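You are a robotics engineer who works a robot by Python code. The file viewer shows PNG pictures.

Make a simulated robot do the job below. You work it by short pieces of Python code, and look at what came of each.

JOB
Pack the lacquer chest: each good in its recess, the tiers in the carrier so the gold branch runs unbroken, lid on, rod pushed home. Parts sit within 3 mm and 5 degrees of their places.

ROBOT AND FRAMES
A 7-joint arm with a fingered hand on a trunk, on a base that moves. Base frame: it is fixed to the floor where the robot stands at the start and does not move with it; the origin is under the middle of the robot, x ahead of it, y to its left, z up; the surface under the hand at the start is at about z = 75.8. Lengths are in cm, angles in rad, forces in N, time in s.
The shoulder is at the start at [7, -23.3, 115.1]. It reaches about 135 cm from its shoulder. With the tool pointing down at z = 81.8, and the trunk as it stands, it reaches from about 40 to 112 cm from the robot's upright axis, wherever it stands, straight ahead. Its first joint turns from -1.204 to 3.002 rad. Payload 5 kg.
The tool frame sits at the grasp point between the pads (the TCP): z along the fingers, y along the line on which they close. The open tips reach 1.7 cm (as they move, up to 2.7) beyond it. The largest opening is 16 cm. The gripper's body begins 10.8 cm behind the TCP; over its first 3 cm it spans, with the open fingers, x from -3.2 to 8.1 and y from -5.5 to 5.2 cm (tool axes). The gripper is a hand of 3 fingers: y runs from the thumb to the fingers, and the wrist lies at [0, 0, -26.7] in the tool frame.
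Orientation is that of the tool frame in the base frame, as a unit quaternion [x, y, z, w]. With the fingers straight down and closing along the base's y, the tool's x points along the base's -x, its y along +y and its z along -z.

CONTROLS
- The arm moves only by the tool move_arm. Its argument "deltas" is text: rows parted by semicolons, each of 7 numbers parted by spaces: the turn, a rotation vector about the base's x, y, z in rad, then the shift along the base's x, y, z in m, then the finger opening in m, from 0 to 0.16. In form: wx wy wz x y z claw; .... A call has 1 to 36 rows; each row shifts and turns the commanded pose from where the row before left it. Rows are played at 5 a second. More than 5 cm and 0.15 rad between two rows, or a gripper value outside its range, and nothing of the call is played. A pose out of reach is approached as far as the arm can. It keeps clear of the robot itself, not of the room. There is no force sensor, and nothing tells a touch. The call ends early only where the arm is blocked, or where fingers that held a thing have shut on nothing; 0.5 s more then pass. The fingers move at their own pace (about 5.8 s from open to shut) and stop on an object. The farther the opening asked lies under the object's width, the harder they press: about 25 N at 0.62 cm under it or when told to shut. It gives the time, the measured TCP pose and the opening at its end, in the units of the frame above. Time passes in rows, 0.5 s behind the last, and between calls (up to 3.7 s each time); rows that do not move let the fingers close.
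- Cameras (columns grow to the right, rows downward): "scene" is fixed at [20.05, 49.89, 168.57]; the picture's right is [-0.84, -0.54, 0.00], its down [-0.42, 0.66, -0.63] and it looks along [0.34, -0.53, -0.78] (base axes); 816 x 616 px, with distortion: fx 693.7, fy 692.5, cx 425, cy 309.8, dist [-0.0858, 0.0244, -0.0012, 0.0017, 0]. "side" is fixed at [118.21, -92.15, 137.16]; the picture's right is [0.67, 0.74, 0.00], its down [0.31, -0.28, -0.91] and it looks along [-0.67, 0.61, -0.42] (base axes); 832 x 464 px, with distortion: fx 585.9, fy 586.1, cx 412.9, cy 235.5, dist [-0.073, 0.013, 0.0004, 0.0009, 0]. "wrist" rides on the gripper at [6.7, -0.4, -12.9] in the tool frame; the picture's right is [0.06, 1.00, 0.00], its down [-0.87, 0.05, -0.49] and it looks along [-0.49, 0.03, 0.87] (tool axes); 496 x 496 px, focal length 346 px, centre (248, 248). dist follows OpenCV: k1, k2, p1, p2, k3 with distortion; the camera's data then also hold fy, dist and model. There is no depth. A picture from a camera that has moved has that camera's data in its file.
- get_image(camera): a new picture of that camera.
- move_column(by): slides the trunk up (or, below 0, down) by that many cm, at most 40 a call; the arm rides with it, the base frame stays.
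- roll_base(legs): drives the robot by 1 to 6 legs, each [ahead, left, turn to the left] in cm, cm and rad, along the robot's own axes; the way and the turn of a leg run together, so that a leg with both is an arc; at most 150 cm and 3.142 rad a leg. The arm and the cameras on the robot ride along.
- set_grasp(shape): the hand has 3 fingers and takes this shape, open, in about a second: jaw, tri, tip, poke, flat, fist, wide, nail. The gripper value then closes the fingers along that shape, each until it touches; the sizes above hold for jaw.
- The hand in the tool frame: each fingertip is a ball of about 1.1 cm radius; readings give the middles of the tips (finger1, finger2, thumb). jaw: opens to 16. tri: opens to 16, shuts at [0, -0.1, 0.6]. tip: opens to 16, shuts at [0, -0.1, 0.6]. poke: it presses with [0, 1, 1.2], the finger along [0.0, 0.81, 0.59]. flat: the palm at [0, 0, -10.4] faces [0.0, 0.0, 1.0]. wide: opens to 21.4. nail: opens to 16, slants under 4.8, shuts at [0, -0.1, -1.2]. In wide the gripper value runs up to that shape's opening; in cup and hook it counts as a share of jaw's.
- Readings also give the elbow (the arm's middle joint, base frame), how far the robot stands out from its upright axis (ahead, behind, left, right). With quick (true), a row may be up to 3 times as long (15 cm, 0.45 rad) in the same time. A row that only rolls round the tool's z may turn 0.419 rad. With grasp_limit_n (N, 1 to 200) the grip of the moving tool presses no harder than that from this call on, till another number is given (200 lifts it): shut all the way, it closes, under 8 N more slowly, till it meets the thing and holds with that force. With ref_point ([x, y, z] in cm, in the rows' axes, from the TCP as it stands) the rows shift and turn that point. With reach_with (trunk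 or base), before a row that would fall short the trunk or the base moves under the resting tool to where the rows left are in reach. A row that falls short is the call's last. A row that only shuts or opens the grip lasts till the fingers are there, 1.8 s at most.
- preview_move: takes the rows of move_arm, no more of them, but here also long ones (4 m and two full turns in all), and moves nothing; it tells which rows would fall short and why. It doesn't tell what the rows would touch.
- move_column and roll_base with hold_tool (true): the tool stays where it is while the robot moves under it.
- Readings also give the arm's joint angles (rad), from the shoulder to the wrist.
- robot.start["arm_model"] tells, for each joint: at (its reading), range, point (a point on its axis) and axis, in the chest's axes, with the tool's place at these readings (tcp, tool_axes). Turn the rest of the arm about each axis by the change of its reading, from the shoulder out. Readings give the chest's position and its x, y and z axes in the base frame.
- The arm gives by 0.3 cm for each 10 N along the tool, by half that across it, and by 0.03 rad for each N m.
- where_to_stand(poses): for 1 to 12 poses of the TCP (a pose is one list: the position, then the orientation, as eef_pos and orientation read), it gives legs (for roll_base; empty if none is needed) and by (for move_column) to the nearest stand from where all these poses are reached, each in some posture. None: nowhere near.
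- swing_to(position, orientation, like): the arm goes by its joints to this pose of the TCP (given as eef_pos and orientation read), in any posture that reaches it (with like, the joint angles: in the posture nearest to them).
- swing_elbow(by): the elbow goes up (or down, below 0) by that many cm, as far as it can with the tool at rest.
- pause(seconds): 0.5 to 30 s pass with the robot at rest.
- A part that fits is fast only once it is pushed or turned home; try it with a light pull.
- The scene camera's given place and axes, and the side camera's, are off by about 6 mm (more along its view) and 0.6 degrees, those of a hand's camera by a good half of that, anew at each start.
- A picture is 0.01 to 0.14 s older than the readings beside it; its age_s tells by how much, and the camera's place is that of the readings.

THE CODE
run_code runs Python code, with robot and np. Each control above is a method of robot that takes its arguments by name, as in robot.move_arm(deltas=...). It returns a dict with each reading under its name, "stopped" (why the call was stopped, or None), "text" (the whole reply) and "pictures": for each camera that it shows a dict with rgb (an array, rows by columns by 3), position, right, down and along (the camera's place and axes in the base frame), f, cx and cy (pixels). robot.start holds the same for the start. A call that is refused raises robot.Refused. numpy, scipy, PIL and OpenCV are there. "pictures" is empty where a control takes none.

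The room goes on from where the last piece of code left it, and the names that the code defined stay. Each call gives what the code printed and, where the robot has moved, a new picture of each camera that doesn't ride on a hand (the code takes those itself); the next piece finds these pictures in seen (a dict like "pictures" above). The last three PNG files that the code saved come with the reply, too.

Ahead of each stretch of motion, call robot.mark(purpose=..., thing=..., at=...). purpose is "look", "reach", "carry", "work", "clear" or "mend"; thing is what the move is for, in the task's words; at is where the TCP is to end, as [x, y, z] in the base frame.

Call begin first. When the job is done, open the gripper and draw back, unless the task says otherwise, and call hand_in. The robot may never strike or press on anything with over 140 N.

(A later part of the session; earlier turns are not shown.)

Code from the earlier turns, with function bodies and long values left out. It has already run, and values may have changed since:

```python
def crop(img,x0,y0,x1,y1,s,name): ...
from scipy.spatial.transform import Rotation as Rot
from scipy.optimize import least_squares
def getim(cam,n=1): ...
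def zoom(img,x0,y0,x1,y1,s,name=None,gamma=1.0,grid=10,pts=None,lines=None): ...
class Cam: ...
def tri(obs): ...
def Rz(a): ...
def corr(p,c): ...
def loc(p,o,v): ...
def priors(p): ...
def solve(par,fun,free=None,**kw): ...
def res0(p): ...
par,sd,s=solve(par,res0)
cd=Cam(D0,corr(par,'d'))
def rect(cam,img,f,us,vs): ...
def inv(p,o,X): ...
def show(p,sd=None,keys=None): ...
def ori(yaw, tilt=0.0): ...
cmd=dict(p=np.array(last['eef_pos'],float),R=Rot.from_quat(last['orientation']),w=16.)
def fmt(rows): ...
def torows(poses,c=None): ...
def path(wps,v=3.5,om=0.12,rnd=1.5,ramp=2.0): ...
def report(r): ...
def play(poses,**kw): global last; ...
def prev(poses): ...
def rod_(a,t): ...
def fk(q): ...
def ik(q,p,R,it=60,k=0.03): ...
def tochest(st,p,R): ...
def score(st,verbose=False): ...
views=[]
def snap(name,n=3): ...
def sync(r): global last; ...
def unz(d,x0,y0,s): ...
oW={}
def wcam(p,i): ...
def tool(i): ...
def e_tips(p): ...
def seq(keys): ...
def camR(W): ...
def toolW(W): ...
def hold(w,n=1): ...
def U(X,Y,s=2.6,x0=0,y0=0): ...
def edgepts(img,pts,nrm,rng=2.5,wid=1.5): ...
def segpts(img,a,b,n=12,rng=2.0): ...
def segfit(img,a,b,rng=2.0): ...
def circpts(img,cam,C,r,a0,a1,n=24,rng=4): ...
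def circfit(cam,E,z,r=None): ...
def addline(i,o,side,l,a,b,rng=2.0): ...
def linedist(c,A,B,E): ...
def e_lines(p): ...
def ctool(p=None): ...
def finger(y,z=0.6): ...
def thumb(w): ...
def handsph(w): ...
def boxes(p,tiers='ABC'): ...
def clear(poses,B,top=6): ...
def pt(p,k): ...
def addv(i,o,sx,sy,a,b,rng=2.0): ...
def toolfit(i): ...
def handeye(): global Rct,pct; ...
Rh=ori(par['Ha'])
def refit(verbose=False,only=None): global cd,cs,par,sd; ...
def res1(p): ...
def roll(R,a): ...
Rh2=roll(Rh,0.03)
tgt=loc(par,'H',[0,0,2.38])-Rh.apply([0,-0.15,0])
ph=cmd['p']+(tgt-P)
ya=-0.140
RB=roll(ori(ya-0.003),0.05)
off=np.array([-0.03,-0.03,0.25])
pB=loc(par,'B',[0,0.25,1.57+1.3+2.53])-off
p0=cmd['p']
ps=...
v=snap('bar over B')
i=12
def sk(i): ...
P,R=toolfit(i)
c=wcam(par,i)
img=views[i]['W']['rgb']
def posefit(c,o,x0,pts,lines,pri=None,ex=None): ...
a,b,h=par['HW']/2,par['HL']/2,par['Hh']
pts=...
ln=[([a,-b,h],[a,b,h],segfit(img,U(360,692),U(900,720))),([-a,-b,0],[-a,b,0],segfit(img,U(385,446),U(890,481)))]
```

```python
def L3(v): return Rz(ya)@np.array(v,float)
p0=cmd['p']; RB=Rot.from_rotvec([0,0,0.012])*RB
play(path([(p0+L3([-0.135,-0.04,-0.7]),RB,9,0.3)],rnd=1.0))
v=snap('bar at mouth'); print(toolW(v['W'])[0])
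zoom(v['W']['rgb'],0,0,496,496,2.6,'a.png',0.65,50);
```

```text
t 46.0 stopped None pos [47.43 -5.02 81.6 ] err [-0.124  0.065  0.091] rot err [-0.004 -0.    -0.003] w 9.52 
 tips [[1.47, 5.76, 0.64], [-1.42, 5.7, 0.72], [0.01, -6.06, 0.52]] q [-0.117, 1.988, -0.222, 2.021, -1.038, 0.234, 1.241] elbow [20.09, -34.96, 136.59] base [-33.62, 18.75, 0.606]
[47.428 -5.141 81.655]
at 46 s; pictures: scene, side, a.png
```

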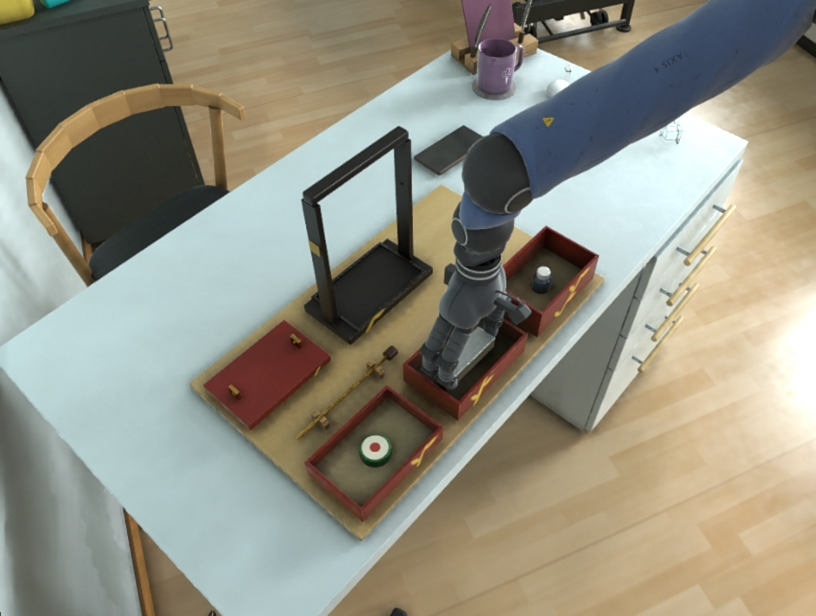

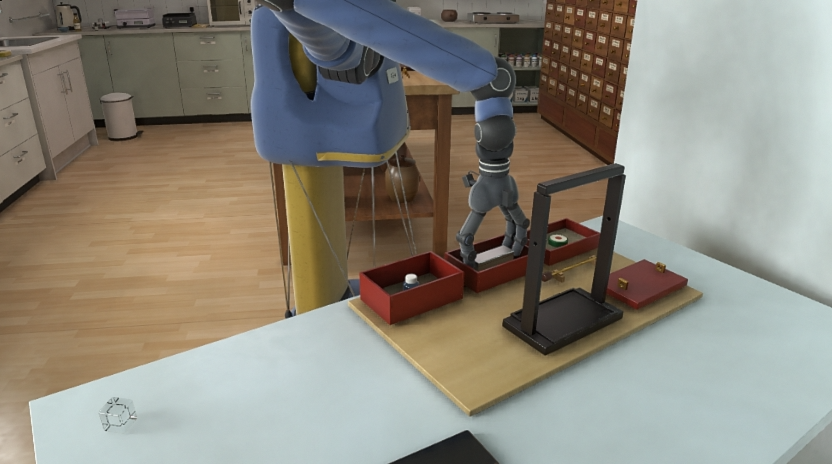

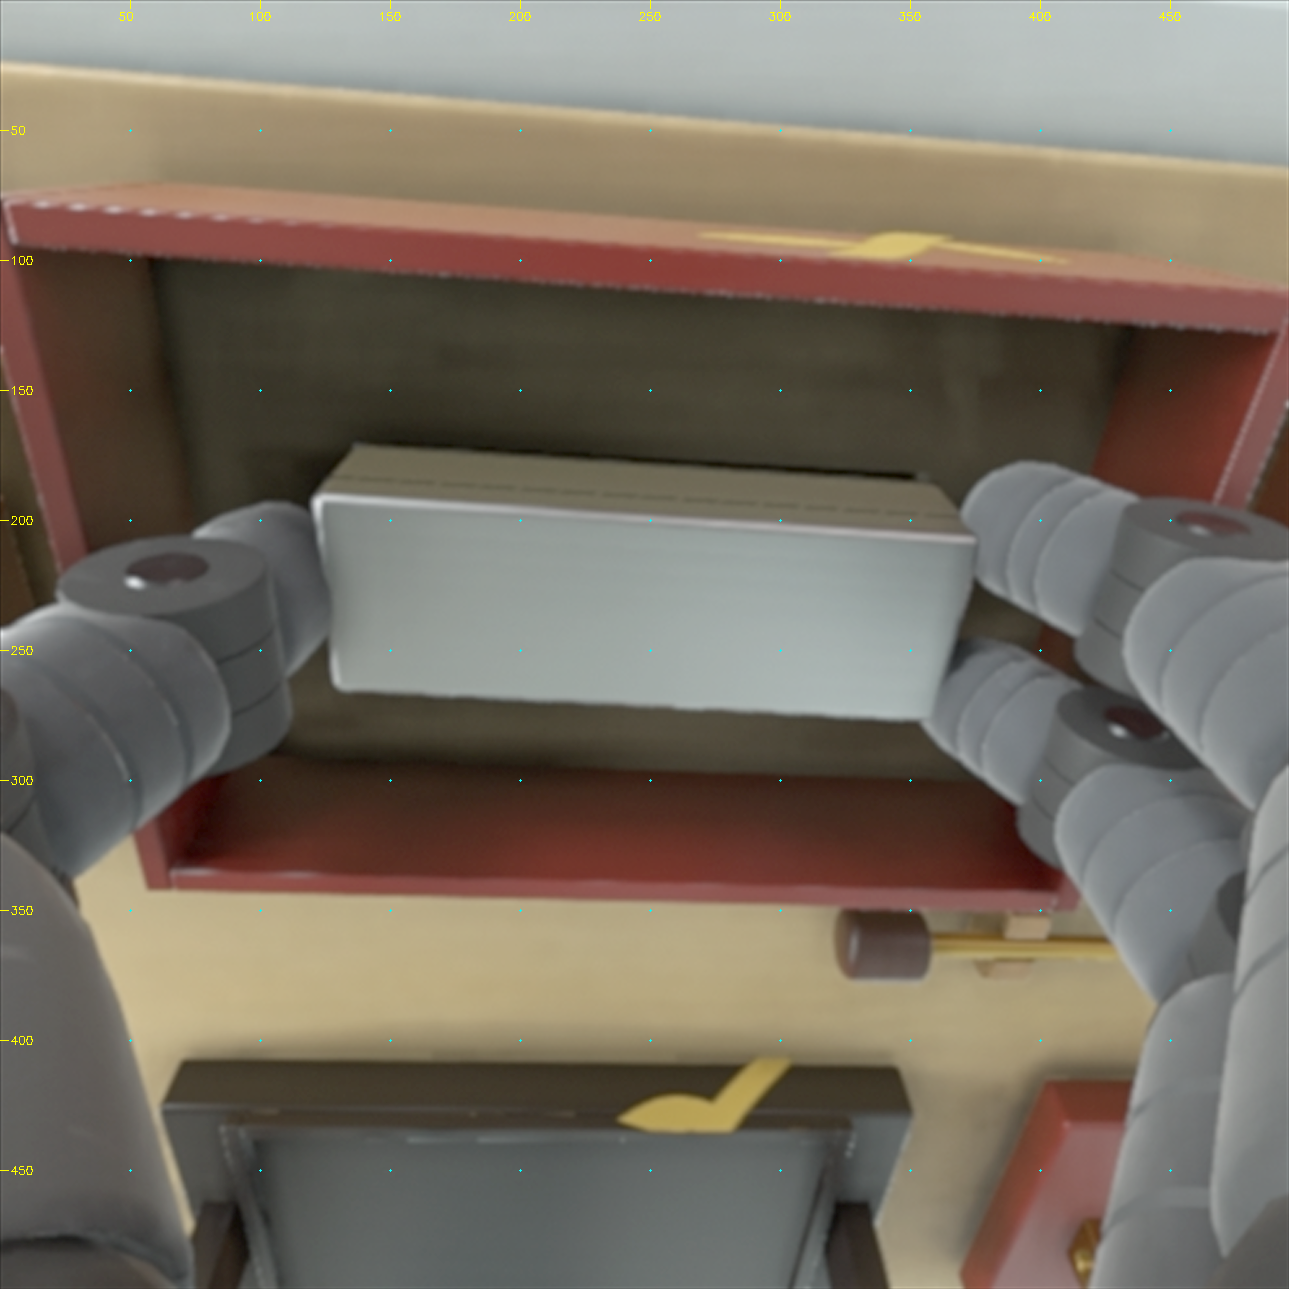

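```python
i=13
oW[i]=unz({('Bi',-1,-1,'t'):(17,247),('Bi',-1,1,'t'):(1277,335),('B',1,-1,'t'):(147,889),('B',1,1,'t'):(1075,910),('rB',-1,1,'t'):(934,474),('K',-1,-1,'t'):(162,1107),('K',-1,-1,'b'):(182,1060),('K',-1,1,'t'):(915,1112),('K',-1,1,'b'):(899,1067),('L',-1,-1,'b'):(1045,1080),('L',1,-1,'b'):(960,1277)},0,0,2.6)
addline(i,'B','+x','t',(200,890),(820,904)); addline(i,'B','-y','t',(4,365),(55,570)); addline(i,'B','+y','t',(1285,415),(1253,495)); addline(i,'Bi','-x','t',(200,260),(1080,321))
refit(only=sk(i))
P,R=toolfit(i); print(P,P-cmd['p'],(R*cmd['R'].inv()).as_rotvec())
c=wcam(par,i)
x=posefit(c,'B',[0,0,2.0,.02,0,0],pts,ln,[1,1,.1,.01,.01,.1])
```

```text
rms 0.9986194818737898
13 [ 0.008 -0.009  0.11  -0.73   0.052  0.041] [(('Bi', -1, -1, 't'), array([-0.9, -0.3])), (('Bi', -1, 1, 't'), array([ 1.5, -0.5])), (('B', 1, -1, 't'), array([-0.9,  0.4])), (('B', 1, 1, 't'), array([1. , 0.9])), (('rB', -1, 1, 't'), array([-1. , -0.2])), (('K', -1, -1, 't'), array([-0.7,  0.2])), (('K', -1, -1, 'b'), array([ 0.3, -0.5])), (('K', -1, 1, 't'), array([-0.6,  0.7])), (('K', -1, 1, 'b'), array([-0.1,  0.1])), (('L', -1, -1, 'b'), array([ 1. , -0.3])), (('L', 1, -1, 'b'), array([-0.1, -0.7]))] [(('B', 1, -1, 't'), array([-0.1, -0.3])), (('B', -1, -1, 't'), array([0.6, 0.7])), (('B', -1, 1, 't'), array([-0.4, -0.5])), (('Bi', -1, -1, 't'), array([-0.2, -0.1]))]
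[47.484 -5.132 81.56 ] [-0.07  -0.047  0.051] [-0.006 -0.001 -0.004]
pose [-0.086  0.001  1.946  0.022  0.006 -0.004] sd [0.017 0.014 0.031 0.007 0.007 0.004] 
res [-0.6  0.2  1.7  0.2  0.  -1.   1.1 -0.5 -0.3  0.3 -2.1 -0.4  0.6 -0.1 -0.4 -0.7 -0.1  0.  -0.5  0.2  0.6 -0. ]
at 46 s; pictures: none, as the robot has not moved
```

```python
p0=cmd['p']
play([(p0+L3([0.11,0,-0.08]),RB,9),(p0+L3([0.11,0,-0.2]),RB,9),(p0+L3([0.11,0,-0.42]),RB,9),(p0+L3([0.11,0,-0.65]),RB,9),(p0+L3([0.11,0,-0.85]),RB,9)])
v=snap('bar in'); print(toolW(v['W'])[0])
zoom(v['W']['rgb'],0,0,496,496,2.6,'a.png',0.65,50);
```

```text
t 47.5 stopped None pos [47.61 -5.28 80.93] err [-0.053 -0.18   0.271] rot err [-0.004 -0.    -0.003] w 9.52 
 tips [[1.47, 5.76, 0.64], [-1.42, 5.7, 0.72], [0.01, -6.06, 0.52]] q [-0.133, 1.979, -0.216, 2.016, -1.033, 0.225, 1.236] elbow [20.61, -34.59, 136.0] base [-33.62, 18.75, 0.606]
[47.689 -5.202 80.892]
at 47 s; pictures: scene, side, a.png
```

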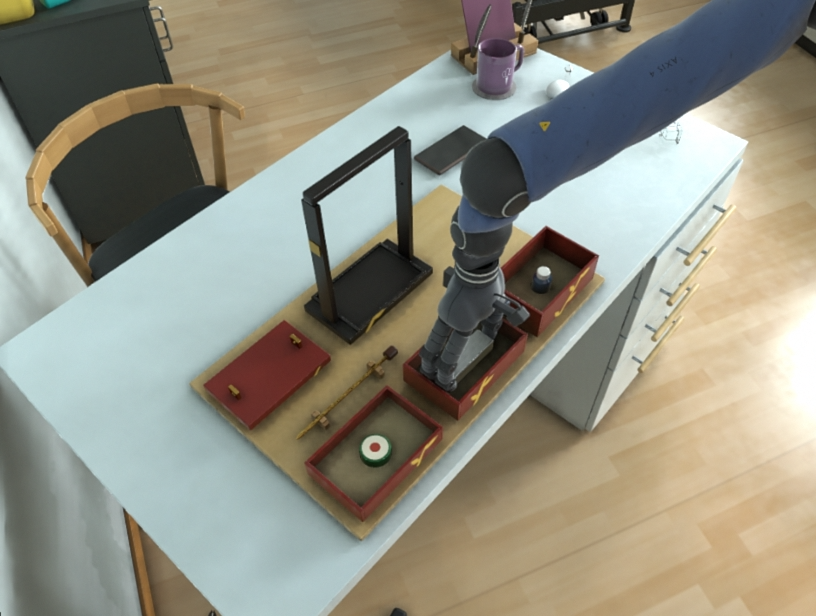

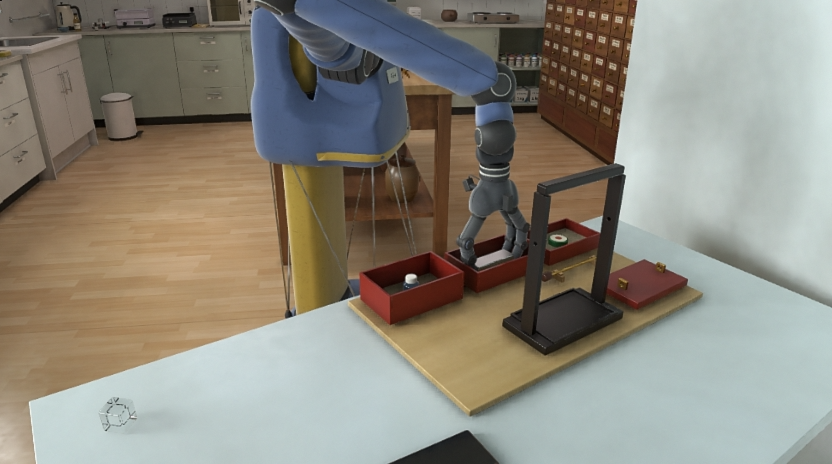

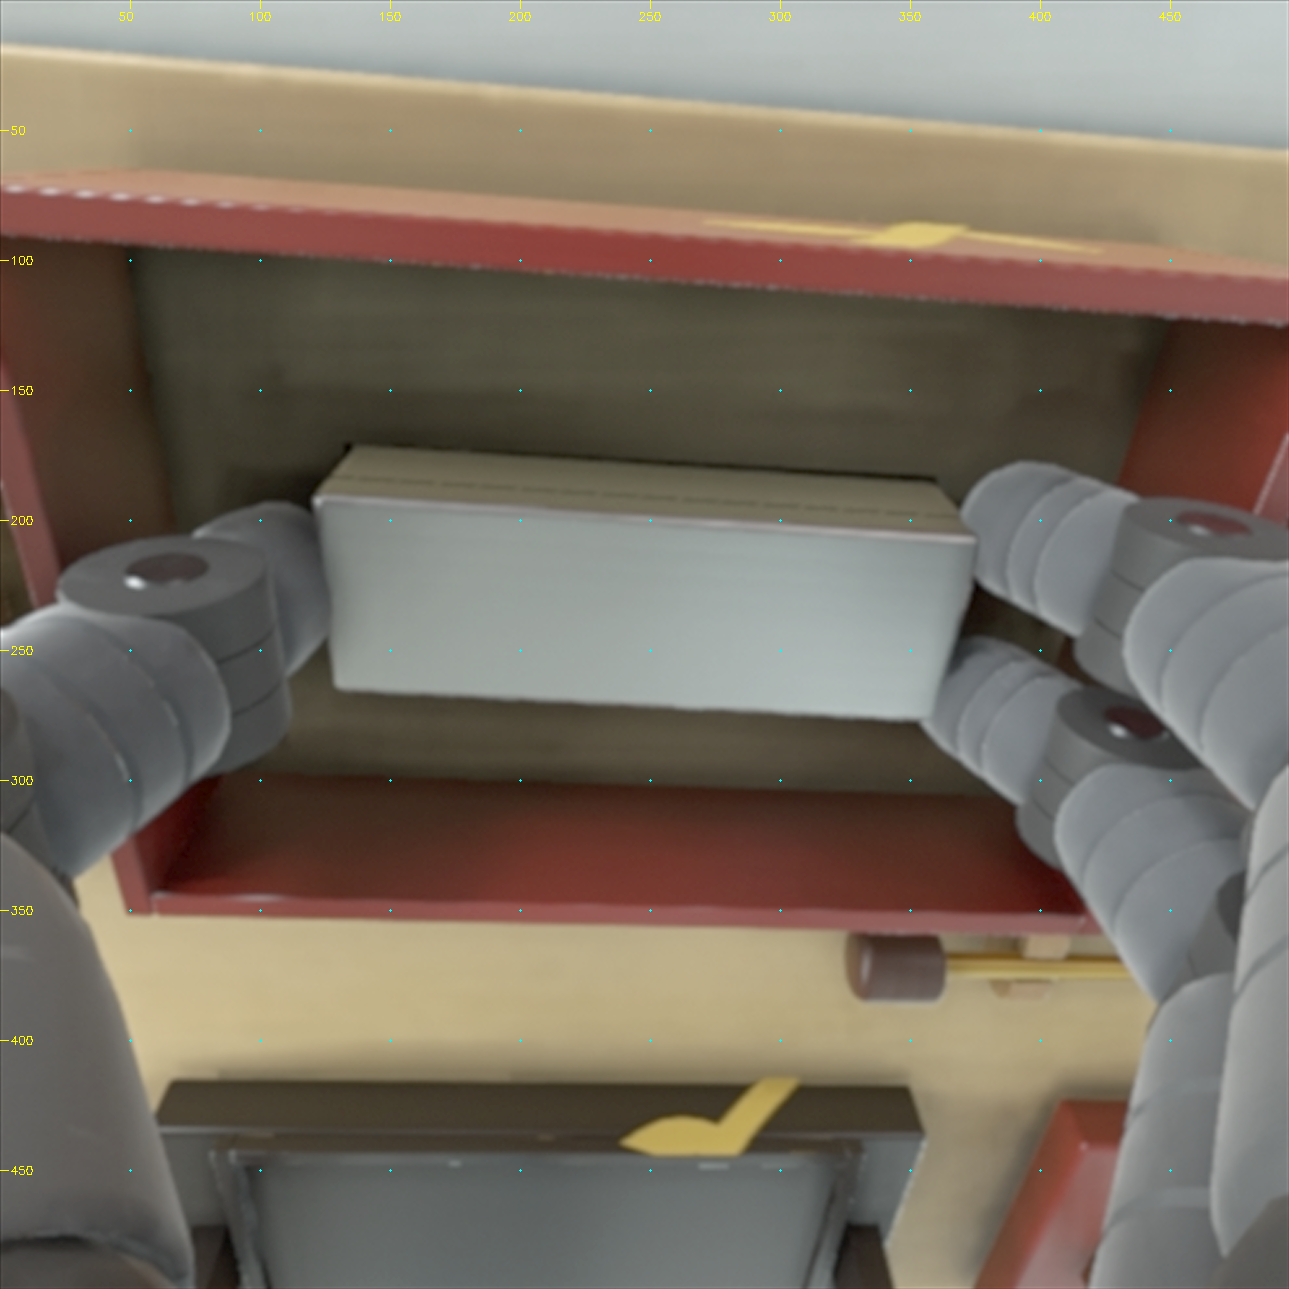

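```python
i=14
oW[i]=unz({('B',1,-1,'t'):(125,914),('rB',-1,-1,'t'):(342,443),('K',-1,-1,'b'):(172,1080),('K',-1,1,'t'):(927,1135),('K',-1,1,'b'):(909,1087),('L',-1,-1,'b'):(1060,1101)},0,0,2.6)
addline(i,'B','+x','t',(200,915),(820,930)); addline(i,'B','-y','t',(3,492),(32,600)); addline(i,'Bi','-x','t',(200,249),(1130,314)); addline(i,'Bi','+y','b',(1168,330),(1122,470))
refit(only=sk(i))
P,R=toolfit(i); print(P,P-cmd['p'],(R*cmd['R'].inv()).as_rotvec())
c=wcam(par,i)
x=posefit(c,'B',[0,0,1.3,.02,0,0],pts,ln,[1,1,.2,.01,.01,.1])
zoom(v['W']['rgb'],100,150,400,290,5,'a.png',0.6,50);
```

```text
rms 0.9936179452928605
14 [-0.006 -0.054  0.103  0.055 -0.389 -0.984] [(('B', 1, -1, 't'), array([-0.5,  0.5])), (('rB', -1, -1, 't'), array([-0.1, -0.4])), (('K', -1, -1, 'b'), array([-0.4, -0.1])), (('K', -1, 1, 't'), array([-0.6,  0.2])), (('K', -1, 1, 'b'), array([ 0.2, -0.2])), (('L', -1, -1, 'b'), array([ 1.2, -0.8]))] [(('B', 1, -1, 't'), array([-0.2, -0.2])), (('B', -1, -1, 't'), array([0.1, 0.5])), (('Bi', -1, -1, 't'), array([-0.1,  0.1])), (('Bi', -1, 1, 'b'), array([ 0.2, -0.8]))]
[47.692 -5.208 80.775] [ 0.029 -0.108  0.116] [-0.005 -0.002 -0.004]
pose [ 0.131 -0.042  1.159  0.022  0.006 -0.004] sd [0.017 0.014 0.032 0.007 0.007 0.004] 
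res [-0.5  0.2  1.6  0.2  0.  -1.   1.1 -0.5 -0.3  0.3 -2.1 -0.4  0.6 -0.  -0.4 -0.7  0.1 -0.  -0.7  0.2  0.6 -0. ]
at 47 s; pictures: a.png
```

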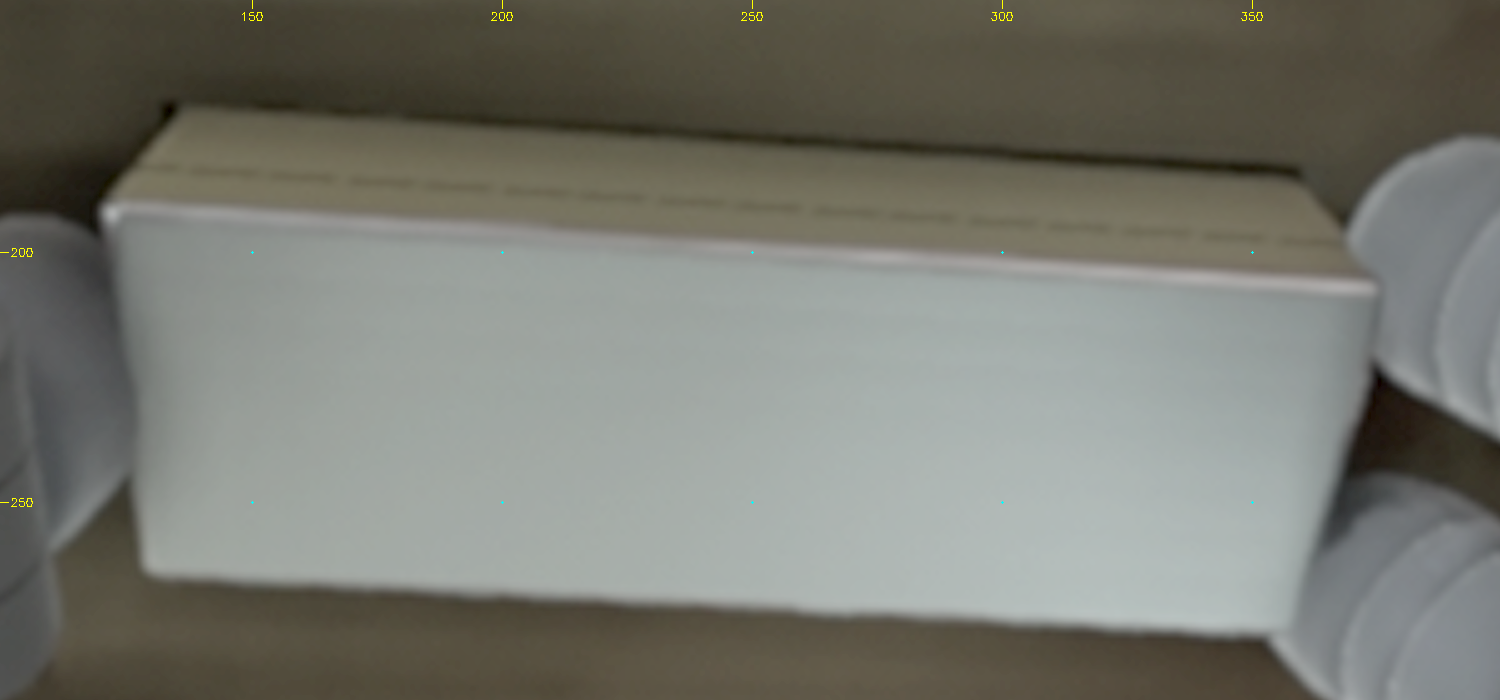

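```python
TL=0.45; Rt=ori(ya,TL)
for o,hh in (('B',3.3),('A',4.6)):
    prev([(loc(par,o,[-4,0,10]),Rt,10),(loc(par,o,[-4,0,hh]),Rt,10),(loc(par,o,[-3,0,12]),Rt,10)])
prev([(loc(par,'C',[-4,0,10]),Rt,10),(loc(par,'C',[-4,0,2.8]),Rt,10),(loc(par,'C',[-3,0,12]),Rt,10),(loc(par,'K',[-14,0,18]),Rt,10)])
p0=cmd['p']; sv=dict(cmd); cmd['w']=10.4
ps=[(p0,RB,10.4)]+path([(p0+[0,0,1.5],RB,10.4,.9),(p0+[0,0,4],RB,10.6,1.8),(loc(par,'B',[-4,0,9.5]),Rt,12,1.8)],rnd=1.2); cmd.update(sv)
clear(ps,boxes(par)); prev(ps);
```

```text
every row is in reach
fingertips at the last pose, as now bent (base frame): [[44.4, 0.9, 87.9], [47.0, 0.5, 89.3], [44.0, -11.0, 88.8]]
every row is in reach
fingertips at the last pose, as now bent (base frame): [[41.6, -19.4, 87.9], [44.2, -19.8, 89.3], [41.1, -31.3, 88.8]]
every row is in reach
fingertips at the last pose, as now bent (base frame): [[55.3, -2.1, 93.9], [57.9, -2.5, 95.3], [54.8, -14.0, 94.8]]
10 rows [('By1', (-0.3, 0, [-1.5, 7.0, -1.1])), ('By-1', (-0.24, 0, [0.0, -7.1, -1.7])), ('mat', (1.64, 0, [0.0, -6.4, 0.5])), ('Bx-1', (2.13, 7, [1.5, 6.9, 0.6])), ('Bx1', (2.41, 0, [-1.5, 7.0, -1.1])), ('Ay1', (3.71, 0, [0.0, -7.1, -3.5]))]
every row is in reach
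fingertips at the last pose, as now bent (base frame): [[43.4, 1.1, 85.5], [46.0, 0.6, 86.8], [43.0, -10.9, 86.3]]
at 47 s; pictures: scene, side
```

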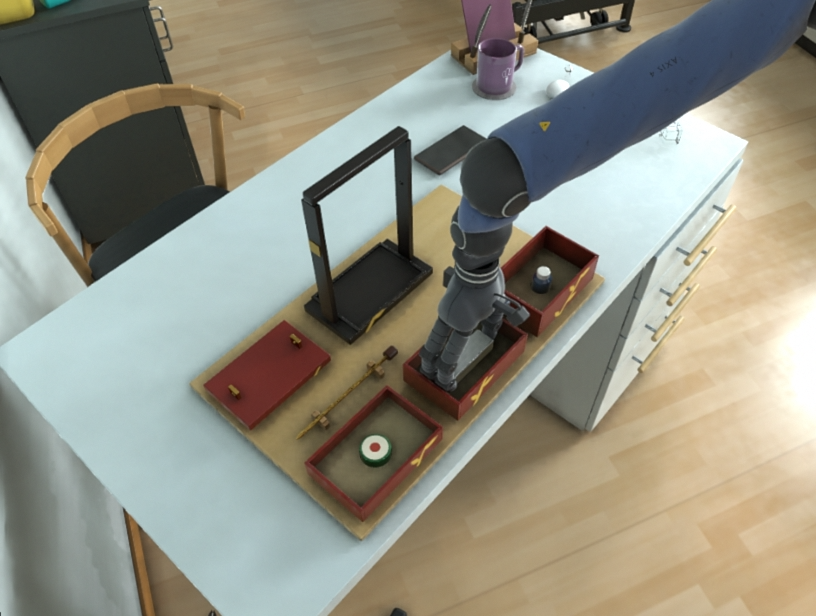

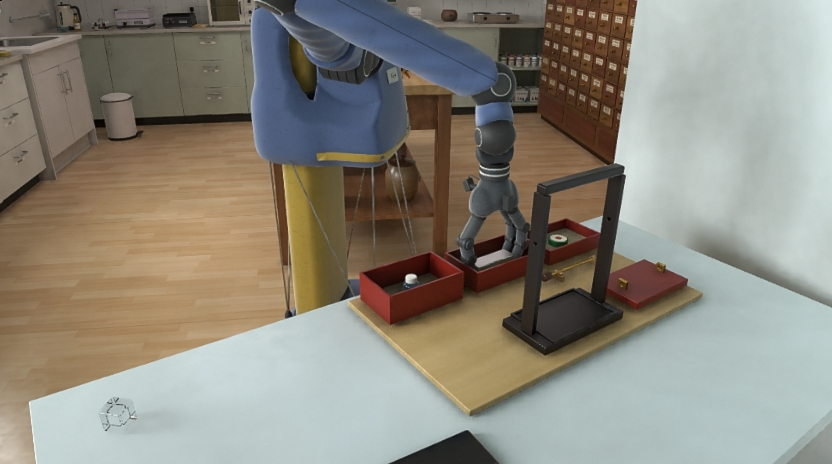

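```python
robot.mark(purpose='clear',thing='silver bar (good)',at=list(map(float,p0+[0,0,4])))
play([(p0,RB,10.15)])
robot.mark(purpose='reach',thing='bottom tier (with the bar)',at=list(map(float,loc(par,'B',[-4.2,0,3.3]))))
play(path([(p0+[0,-0.08,1.5],RB,10.2,.8),(p0+[0,-0.08,4],RB,10.6,1.8),(loc(par,'B',[-4,0,9.5]),Rt,13,1.8)],rnd=1.2))
r=robot.set_grasp(shape='wide'); last=r; cmd['w']=r['width']; report(r)
v=snap('wide over B'); print(toolW(v['W'])[0])
zoom(v['W']['rgb'],0,0,496,496,2.6,'a.png',0.65,50);
zoom(v['S']['rgb'],380,250,600,440,6,'b.png',0.6);
zoom(v['D']['rgb'],400,150,560,310,7,'c.png',0.6);
```

```text
t 48.6 stopped None pos [47.61 -5.28 80.96] err [-0.053 -0.18   0.301] rot err [-0.004 -0.    -0.003] w 10.11 
 tips [[1.47, 6.02, 0.76], [-1.51, 6.08, 0.74], [0.01, -6.32, 0.46]] q [-0.133, 1.979, -0.216, 2.016, -1.033, 0.225, 1.236] elbow [20.61, -34.59, 136.0] base [-33.62, 18.75, 0.606]
t 51.0 stopped None pos [43.71 -4.83 86.8 ] err [ 0.057 -0.049  0.25 ] rot err [-0.001 -0.001  0.   ] w 12.74 
 tips [[1.52, 7.5, 0.58], [-1.46, 7.45, 0.59], [-0.03, -7.65, 0.49]] q [0.108, 2.073, -0.384, 2.381, -0.997, -0.286, 1.478] elbow [14.4, -36.5, 141.4] base [-33.62, 18.75, 0.606]
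t 51.9 stopped None pos [43.69 -4.83 86.8 ] err [ 0.037 -0.049  0.25 ] rot err [-0.001  0.001  0.   ] w 20.99 
 tips [[1.46, 11.75, -1.07], [-1.59, 11.82, -1.12], [0.05, -11.81, -1.35]] q [0.108, 2.075, -0.384, 2.381, -0.997, -0.284, 1.478] elbow [14.4, -36.5, 141.4] base [-33.62, 18.75, 0.606]
[43.686 -4.74  86.835]
at 52 s; pictures: scene, side, a.png, b.png, c.png
```

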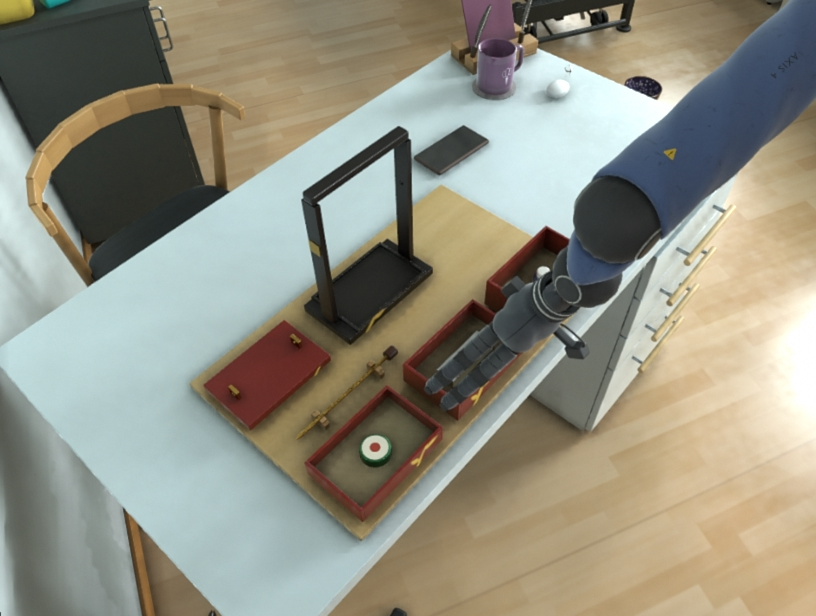

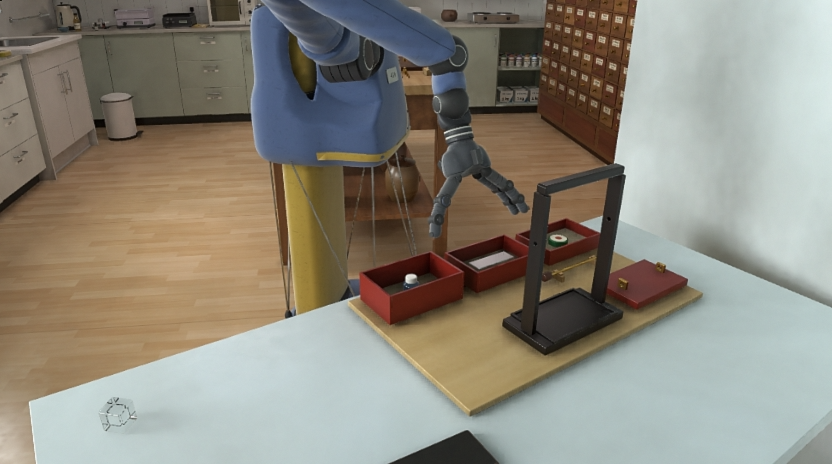

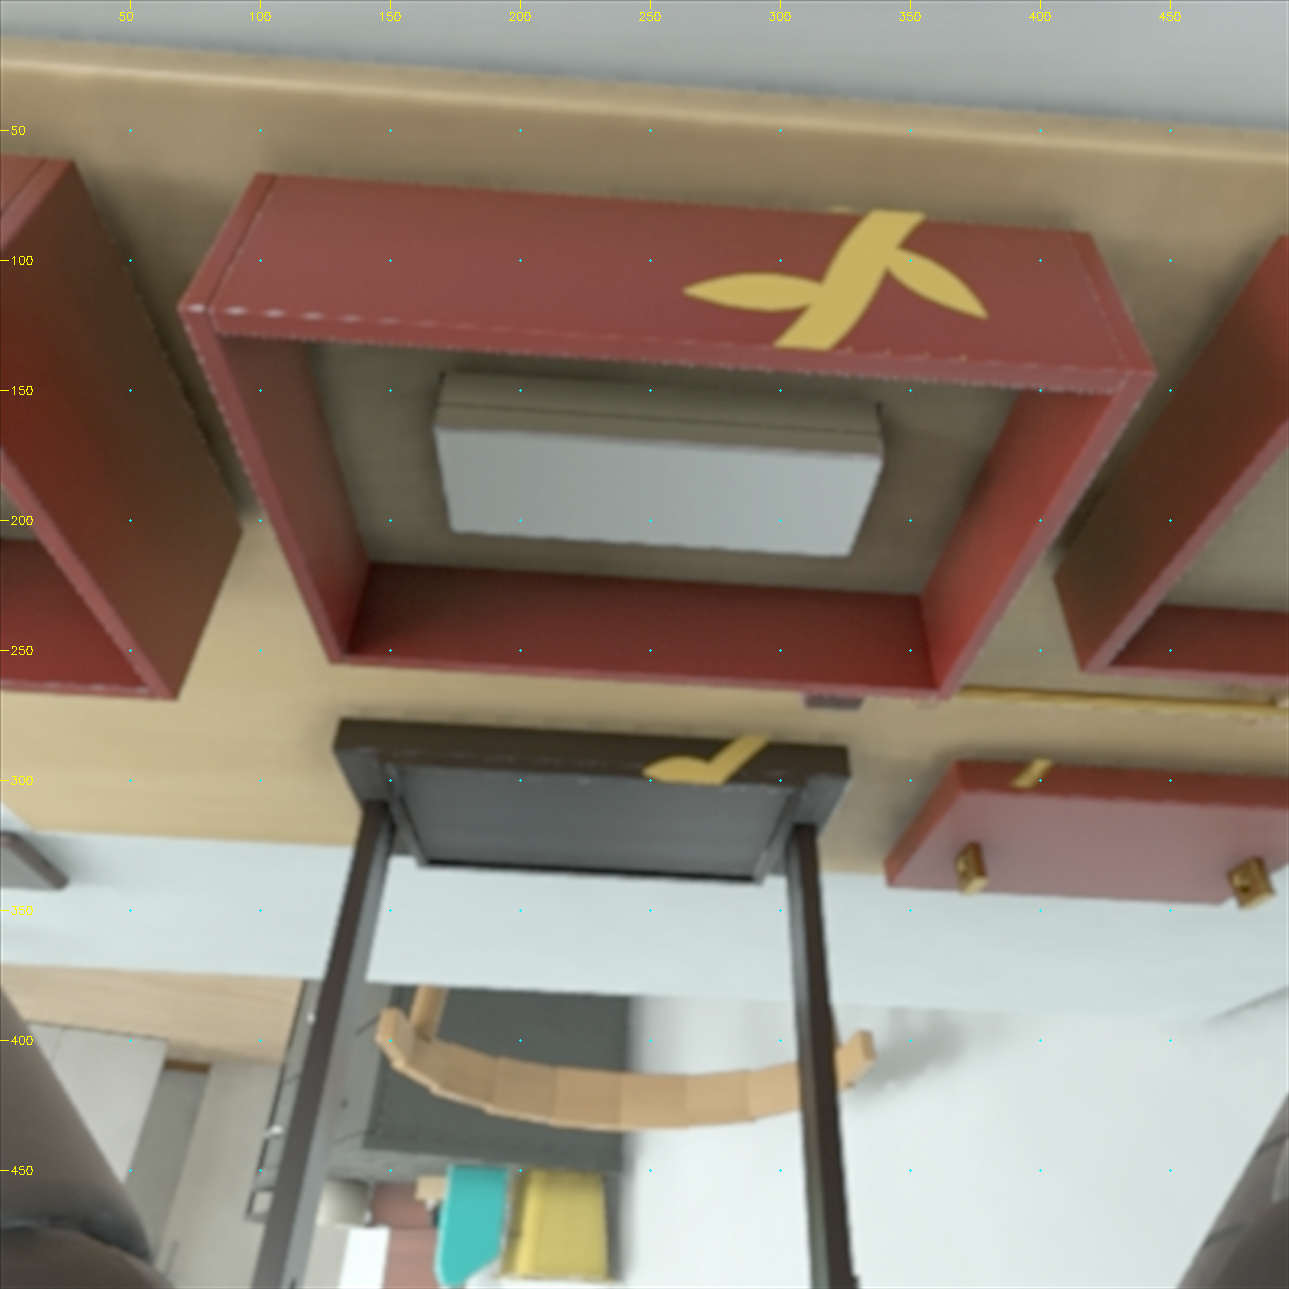

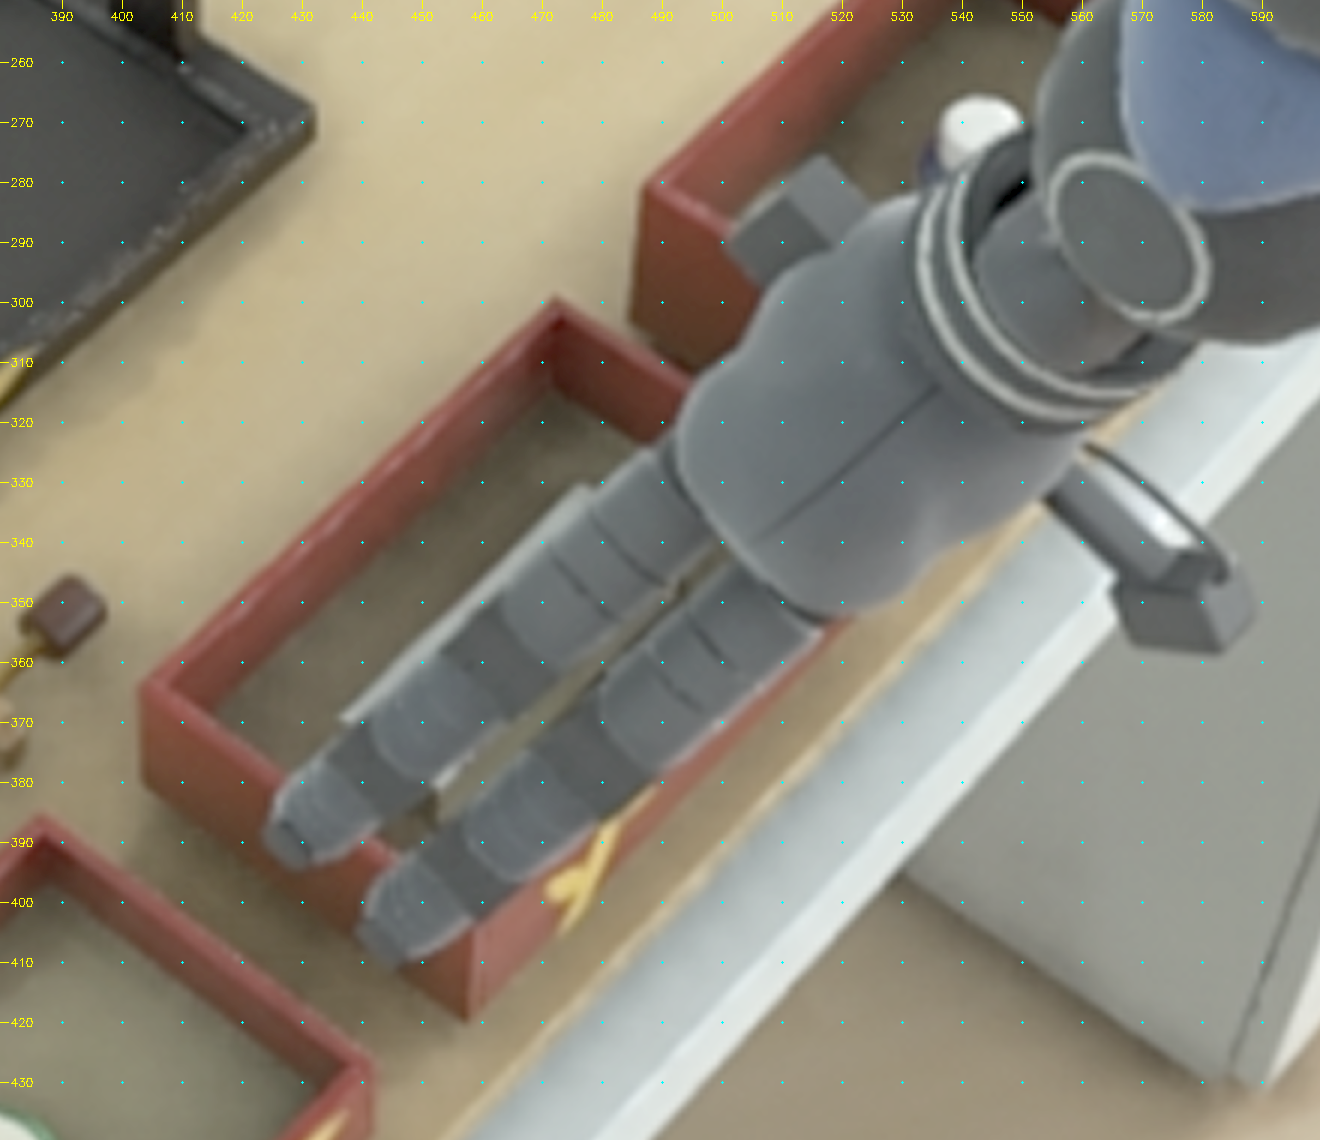

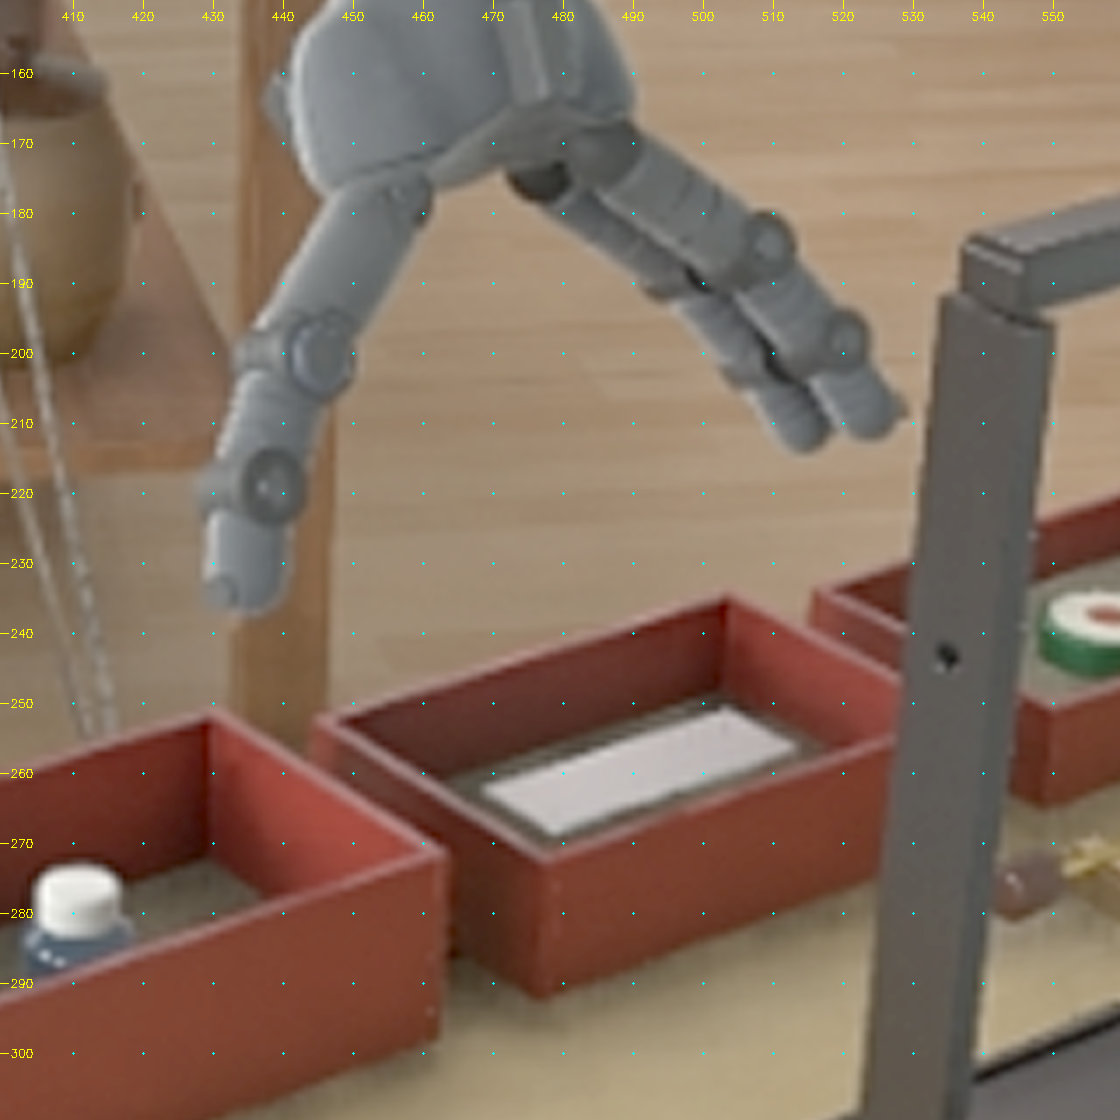

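```python
i=15
oW[i]=unz({('B',-1,-1,'t'):(178,306),('B',-1,-1,'b'):(256,172),('B',-1,1,'t'):(1157,374),('B',-1,1,'b'):(1090,233),('B',1,-1,'t'):(330,662),('B',1,1,'t'):(950,700),
('A',-1,1,'b'):(72,160),('A',1,1,'b'):(243,532),('A',1,1,'t'):(178,700),('C',1,-1,'t'):(1083,672),('C',1,-1,'b'):(1055,578),('C',-1,-1,'b'):(1281,236),
('K',-1,-1,'b'):(341,717),('K',-1,-1,'t'):(332,749),('K',-1,1,'b'):(846,746),('K',-1,1,'t'):(852,777),('Kr',1,1,'t'):(762,885),
('L',-1,-1,'b'):(955,759),('L',-1,-1,'t'):(963,787),('L',1,-1,'t'):(888,886),('L',1,1,'t'):(1221,905)},0,0,2.6)
addv(i,'Po',-1,-1,(350,860),(323,975)); addv(i,'Pi',1,-1,(390,862),(364,975)); addv(i,'Pi',1,1,(786,880),(793,995)); addv(i,'Po',-1,1,(821,882),(832,1020)); addv(i,'Po',-1,1,(839,1100),(853,1265)); addv(i,'Pi',1,1,(801,1125),(812,1270))
addline(i,'B','-x','b',(290,175),(810,212)); addline(i,'K','-x','b',(360,718),(720,739)); addline(i,'Kr','+x','t',(435,868),(750,884)); addline(i,'L','+x','t',(1000,892),(1210,904))
handeye(); refit(True)
P,R=toolfit(i); print(P,P-cmd['p'],(R*cmd['R'].inv()).as_rotvec())
c=wcam(par,i)
x=posefit(c,'B',[0,0,.8,0,0,0],[([-a,-b,h],U(433,427)),([-a,b,h],U(884,454)),([a,-b,h],U(451,532)),([a,b,h],U(849,557))],[],None,[(cd,[-a,-b,h],(468,262.3)),(cd,[a,-b,h],(478.5,269.3)),(cd,[a,b,h],(513.7,256.2)),(cd,[-a,b,h],(503.2,250.2))])
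```

```text
[  6.69   -0.519 -12.924] [0.075 0.08  0.077]
rms 0.9774132536866268
zm=77.052(0.070), tm=1.329(0.084), W=10.880(0.014), Ln=16.884(0.019), foot=0.411(0.021), hA=5.955(0.027), hB=4.513(0.021), hC=3.504(0.022), hL=1.322(0.021), Ax=44.799(0.042), Ay=-25.639(0.043), Aa=-0.140(0.001), Bx=47.609(0.041), By=-5.345(0.045), Ba=-0.140(0.001), Cx=50.239(0.050), Cy=15.203(0.054), Ca=-0.139(0.001), Lx=72.575(0.052), Ly=13.005(0.057), La=-0.139(0.002), Mx=59.435(0.044), My=-7.010(0.047), Ma=-0.138(0.001), MW=37.704(0.054), ML=61.668(0.068), Kx=69.395(0.040), Ky=-9.862(0.043), Ka=-0.140(0.001), KW=10.790(0.026), KL=20.596(0.028), Kh=1.453(0.018), TW=1.915(0.042), TL=19.295(0.047), Th=28.800(0.041), Gx=56.582(0.055), Gy=-30.164(0.052), Gh=2.178(0.064), Fx=62.837(0.048), Fy=-23.697(0.049), Fh=4.651(0.061), s0=0.488(0.110), s1=-0.260(0.127), s2=-0.283(0.123), s3=-0.011(0.001), s4=-0.004(0.001), s5=-0.007(0.001), d0=-0.061(0.120), d1=0.245(0.101), d2=0.009(0.109), d3=-0.001(0.001), d4=0.002(0.001), d5=-0.005(0.001), w0=-0.063(0.046), w1=0.059(0.049), w2=0.663(0.065), w3=0.010(0.001), w4=-0.005(0.001), w5=-0.005(0.001), Hx=66.811(0.045), Hy=-33.763(0.040), Ha=-1.217(0.002), HW=3.336(0.016), HL=9.924(0.024), Hh=2.418(0.024), rW=3.501(0.023), rL=10.158(0.031), ins=1.571(0.027), wall=0.508(0.005), PW=2.770(0.017), Pi=8.812(0.018), Po=9.733(0.017), Kr=2.029(0.025)
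15 [-0.045  0.006 -0.005 -0.015 -1.296 -0.2  ] [(('B', -1, -1, 't'), array([0.9, 0.2])), (('B', -1, -1, 'b'), array([-0. , -0.2])), (('B', -1, 1, 't'), array([-0.5, -0.1])), (('B', -1, 1, 'b'), array([ 0.2, -0.3])), (('B', 1, -1, 't'), array([-0.7,  0.7])), (('B', 1, 1, 't'), array([-0.2,  0.3])), (('A', -1, 1, 'b'), array([0.6, 0.2])), (('A', 1, 1, 'b'), array([-0.1,  0. ])), (('A', 1, 1, 't'), array([-1.,  1.])), (('C', 1, -1, 't'), array([-0.1,  0.5])), (('C', 1, -1, 'b'), array([-0.4, -0.6])), (('C', -1, -1, 'b'), array([ 0.6, -0.9])), (('K', -1, -1, 'b'), array([-0.2, -0.5])), (('K', -1, -1, 't'), array([-0. , -0.5])), (('K', -1, 1, 'b'), array([ 0.7, -0.3])), (('K', -1, 1, 't'), array([-0.3,  0.1])), (('Kr', 1, 1, 't'), array([-0. ,  0.2])), (('L', -1, -1, 'b'), array([0.1, 0.1])), (('L', -1, -1, 't'), array([-0.9,  0.7])), (('L', 1, -1, 't'), array([-0.7,  0.2])), (('L', 1, 1, 't'), array([-0.3, -0.2]))] [(('Po', -1, -1, 'b'), array([-0.1, -0.1])), (('Pi', 1, -1, 'b'), array([0.4, 0.3])), (('Pi', 1, 1, 'b'), array([-0.1, -0.1])), (('Po', -1, 1, 'b'), array([0.4, 0.2])), (('Po', -1, 1, 'b'), array([0.3, 0.1])), (('Pi', 1, 1, 'b'), array([-0.5, -0.4])), (('B', -1, -1, 'b'), array([ 0.2, -0.1])), (('K', -1, -1, 'b'), array([ 0.2, -0.1])), (('Kr', 1, -1, 't'), array([-0.2, -0.4])), (('L', 1, -1, 't'), array([0.4, 0.3]))]
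[43.669 -4.823 86.836] [ 0.016 -0.042  0.286] [-0.     0.001  0.   ]
pose [ 0.089 -0.023  0.775  0.008 -0.009  0.011] sd [0.058 0.024 0.038 0.008 0.017 0.007] 
res [-0.9 -0.1  0.3  0.6  0.1 -0.1  0.3 -0.4  0.4  0.9  0.2 -1.   0.2 -0.1 -0.1  0.8]
at 52 s; pictures: none, as the robot has not moved
```

```python
off=np.array([0.02,-0.05,0.2])
play(path([(loc(par,'B',[-4.1,0.08,8.0])-off,Rt,18.0)],rnd=1.0))
```

```text
t 54.7 stopped None pos [43.6  -4.77 85.14] err [ 0.059 -0.126  0.288] rot err [-0.001  0.001  0.   ] w 18.02 
 tips [[1.47, 9.93, 0.12], [-1.53, 9.86, 0.21], [-0.01, -9.81, -0.05]] q [0.084, 2.047, -0.387, 2.381, -0.995, -0.323, 1.477] elbow [15.47, -36.86, 139.92] base [-33.62, 18.75, 0.606]
at 55 s; pictures: scene, side
```

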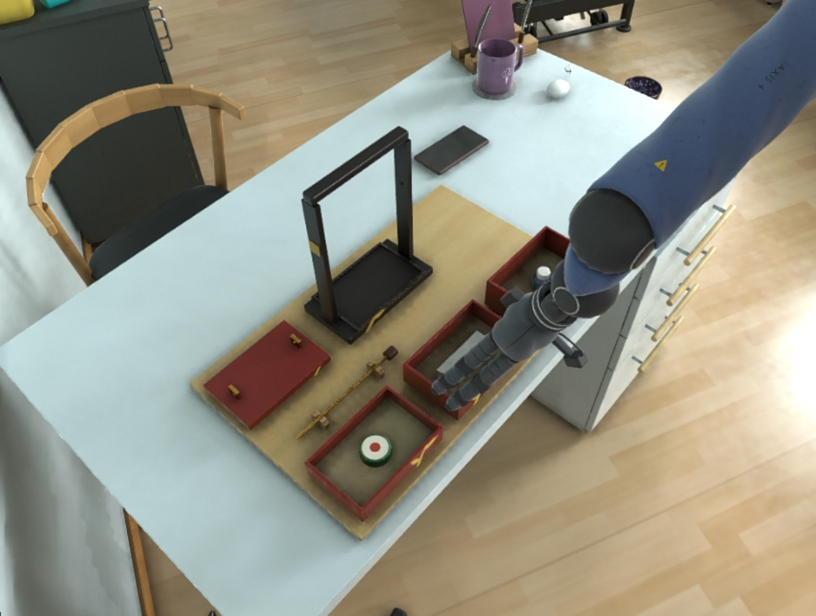

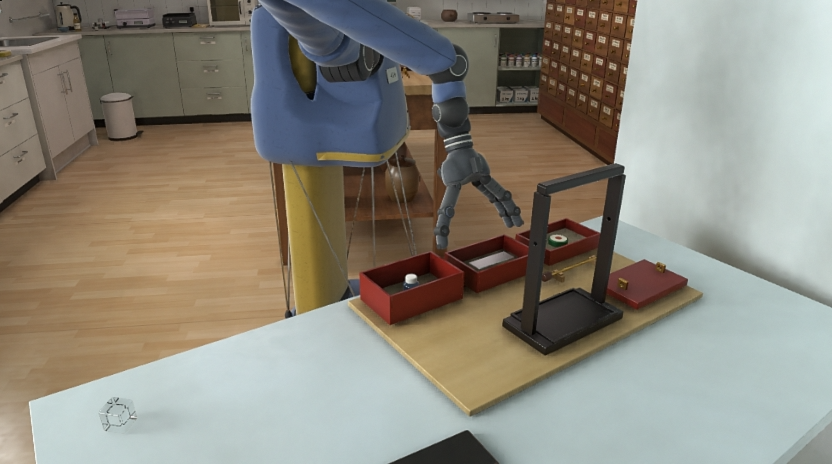

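```python
Rt=ori(ya,0.10); off=np.array([0.03,-0.1,0.25])
pg=loc(par,'B',[-4.14,0.0,3.77])-off
play(path([(pg+[0,0,2.9],Rt,18.7),(pg,Rt,18.7,1.0)],rnd=1.2,om=0.11))
v=snap('around B'); print(inv(par,'B',toolW(v['W'])[0]))
zoom(v['W']['rgb'],0,0,496,496,2.6,'a.png',0.65,50);
zoom(v['S']['rgb'],380,250,600,440,6,'b.png',0.6);
zoom(v['D']['rgb'],400,170,560,310,8,'c.png',0.6);
```

```text
t 57.0 stopped None pos [43.41 -4.73 80.86] err [-0.07  -0.063  0.288] rot err [-0.003 -0.004  0.004] w 18.47 
 tips [[1.51, 10.36, -0.18], [-1.52, 10.39, -0.2], [0.05, -10.66, -0.28]] q [-0.051, 1.993, -0.283, 2.178, -1.04, 0.056, 1.351] elbow [19.17, -35.66, 137.06] base [-33.62, 18.75, 0.606]
[-4.195  0.033  3.904]
at 57 s; pictures: scene, side, a.png, b.png, c.png
```

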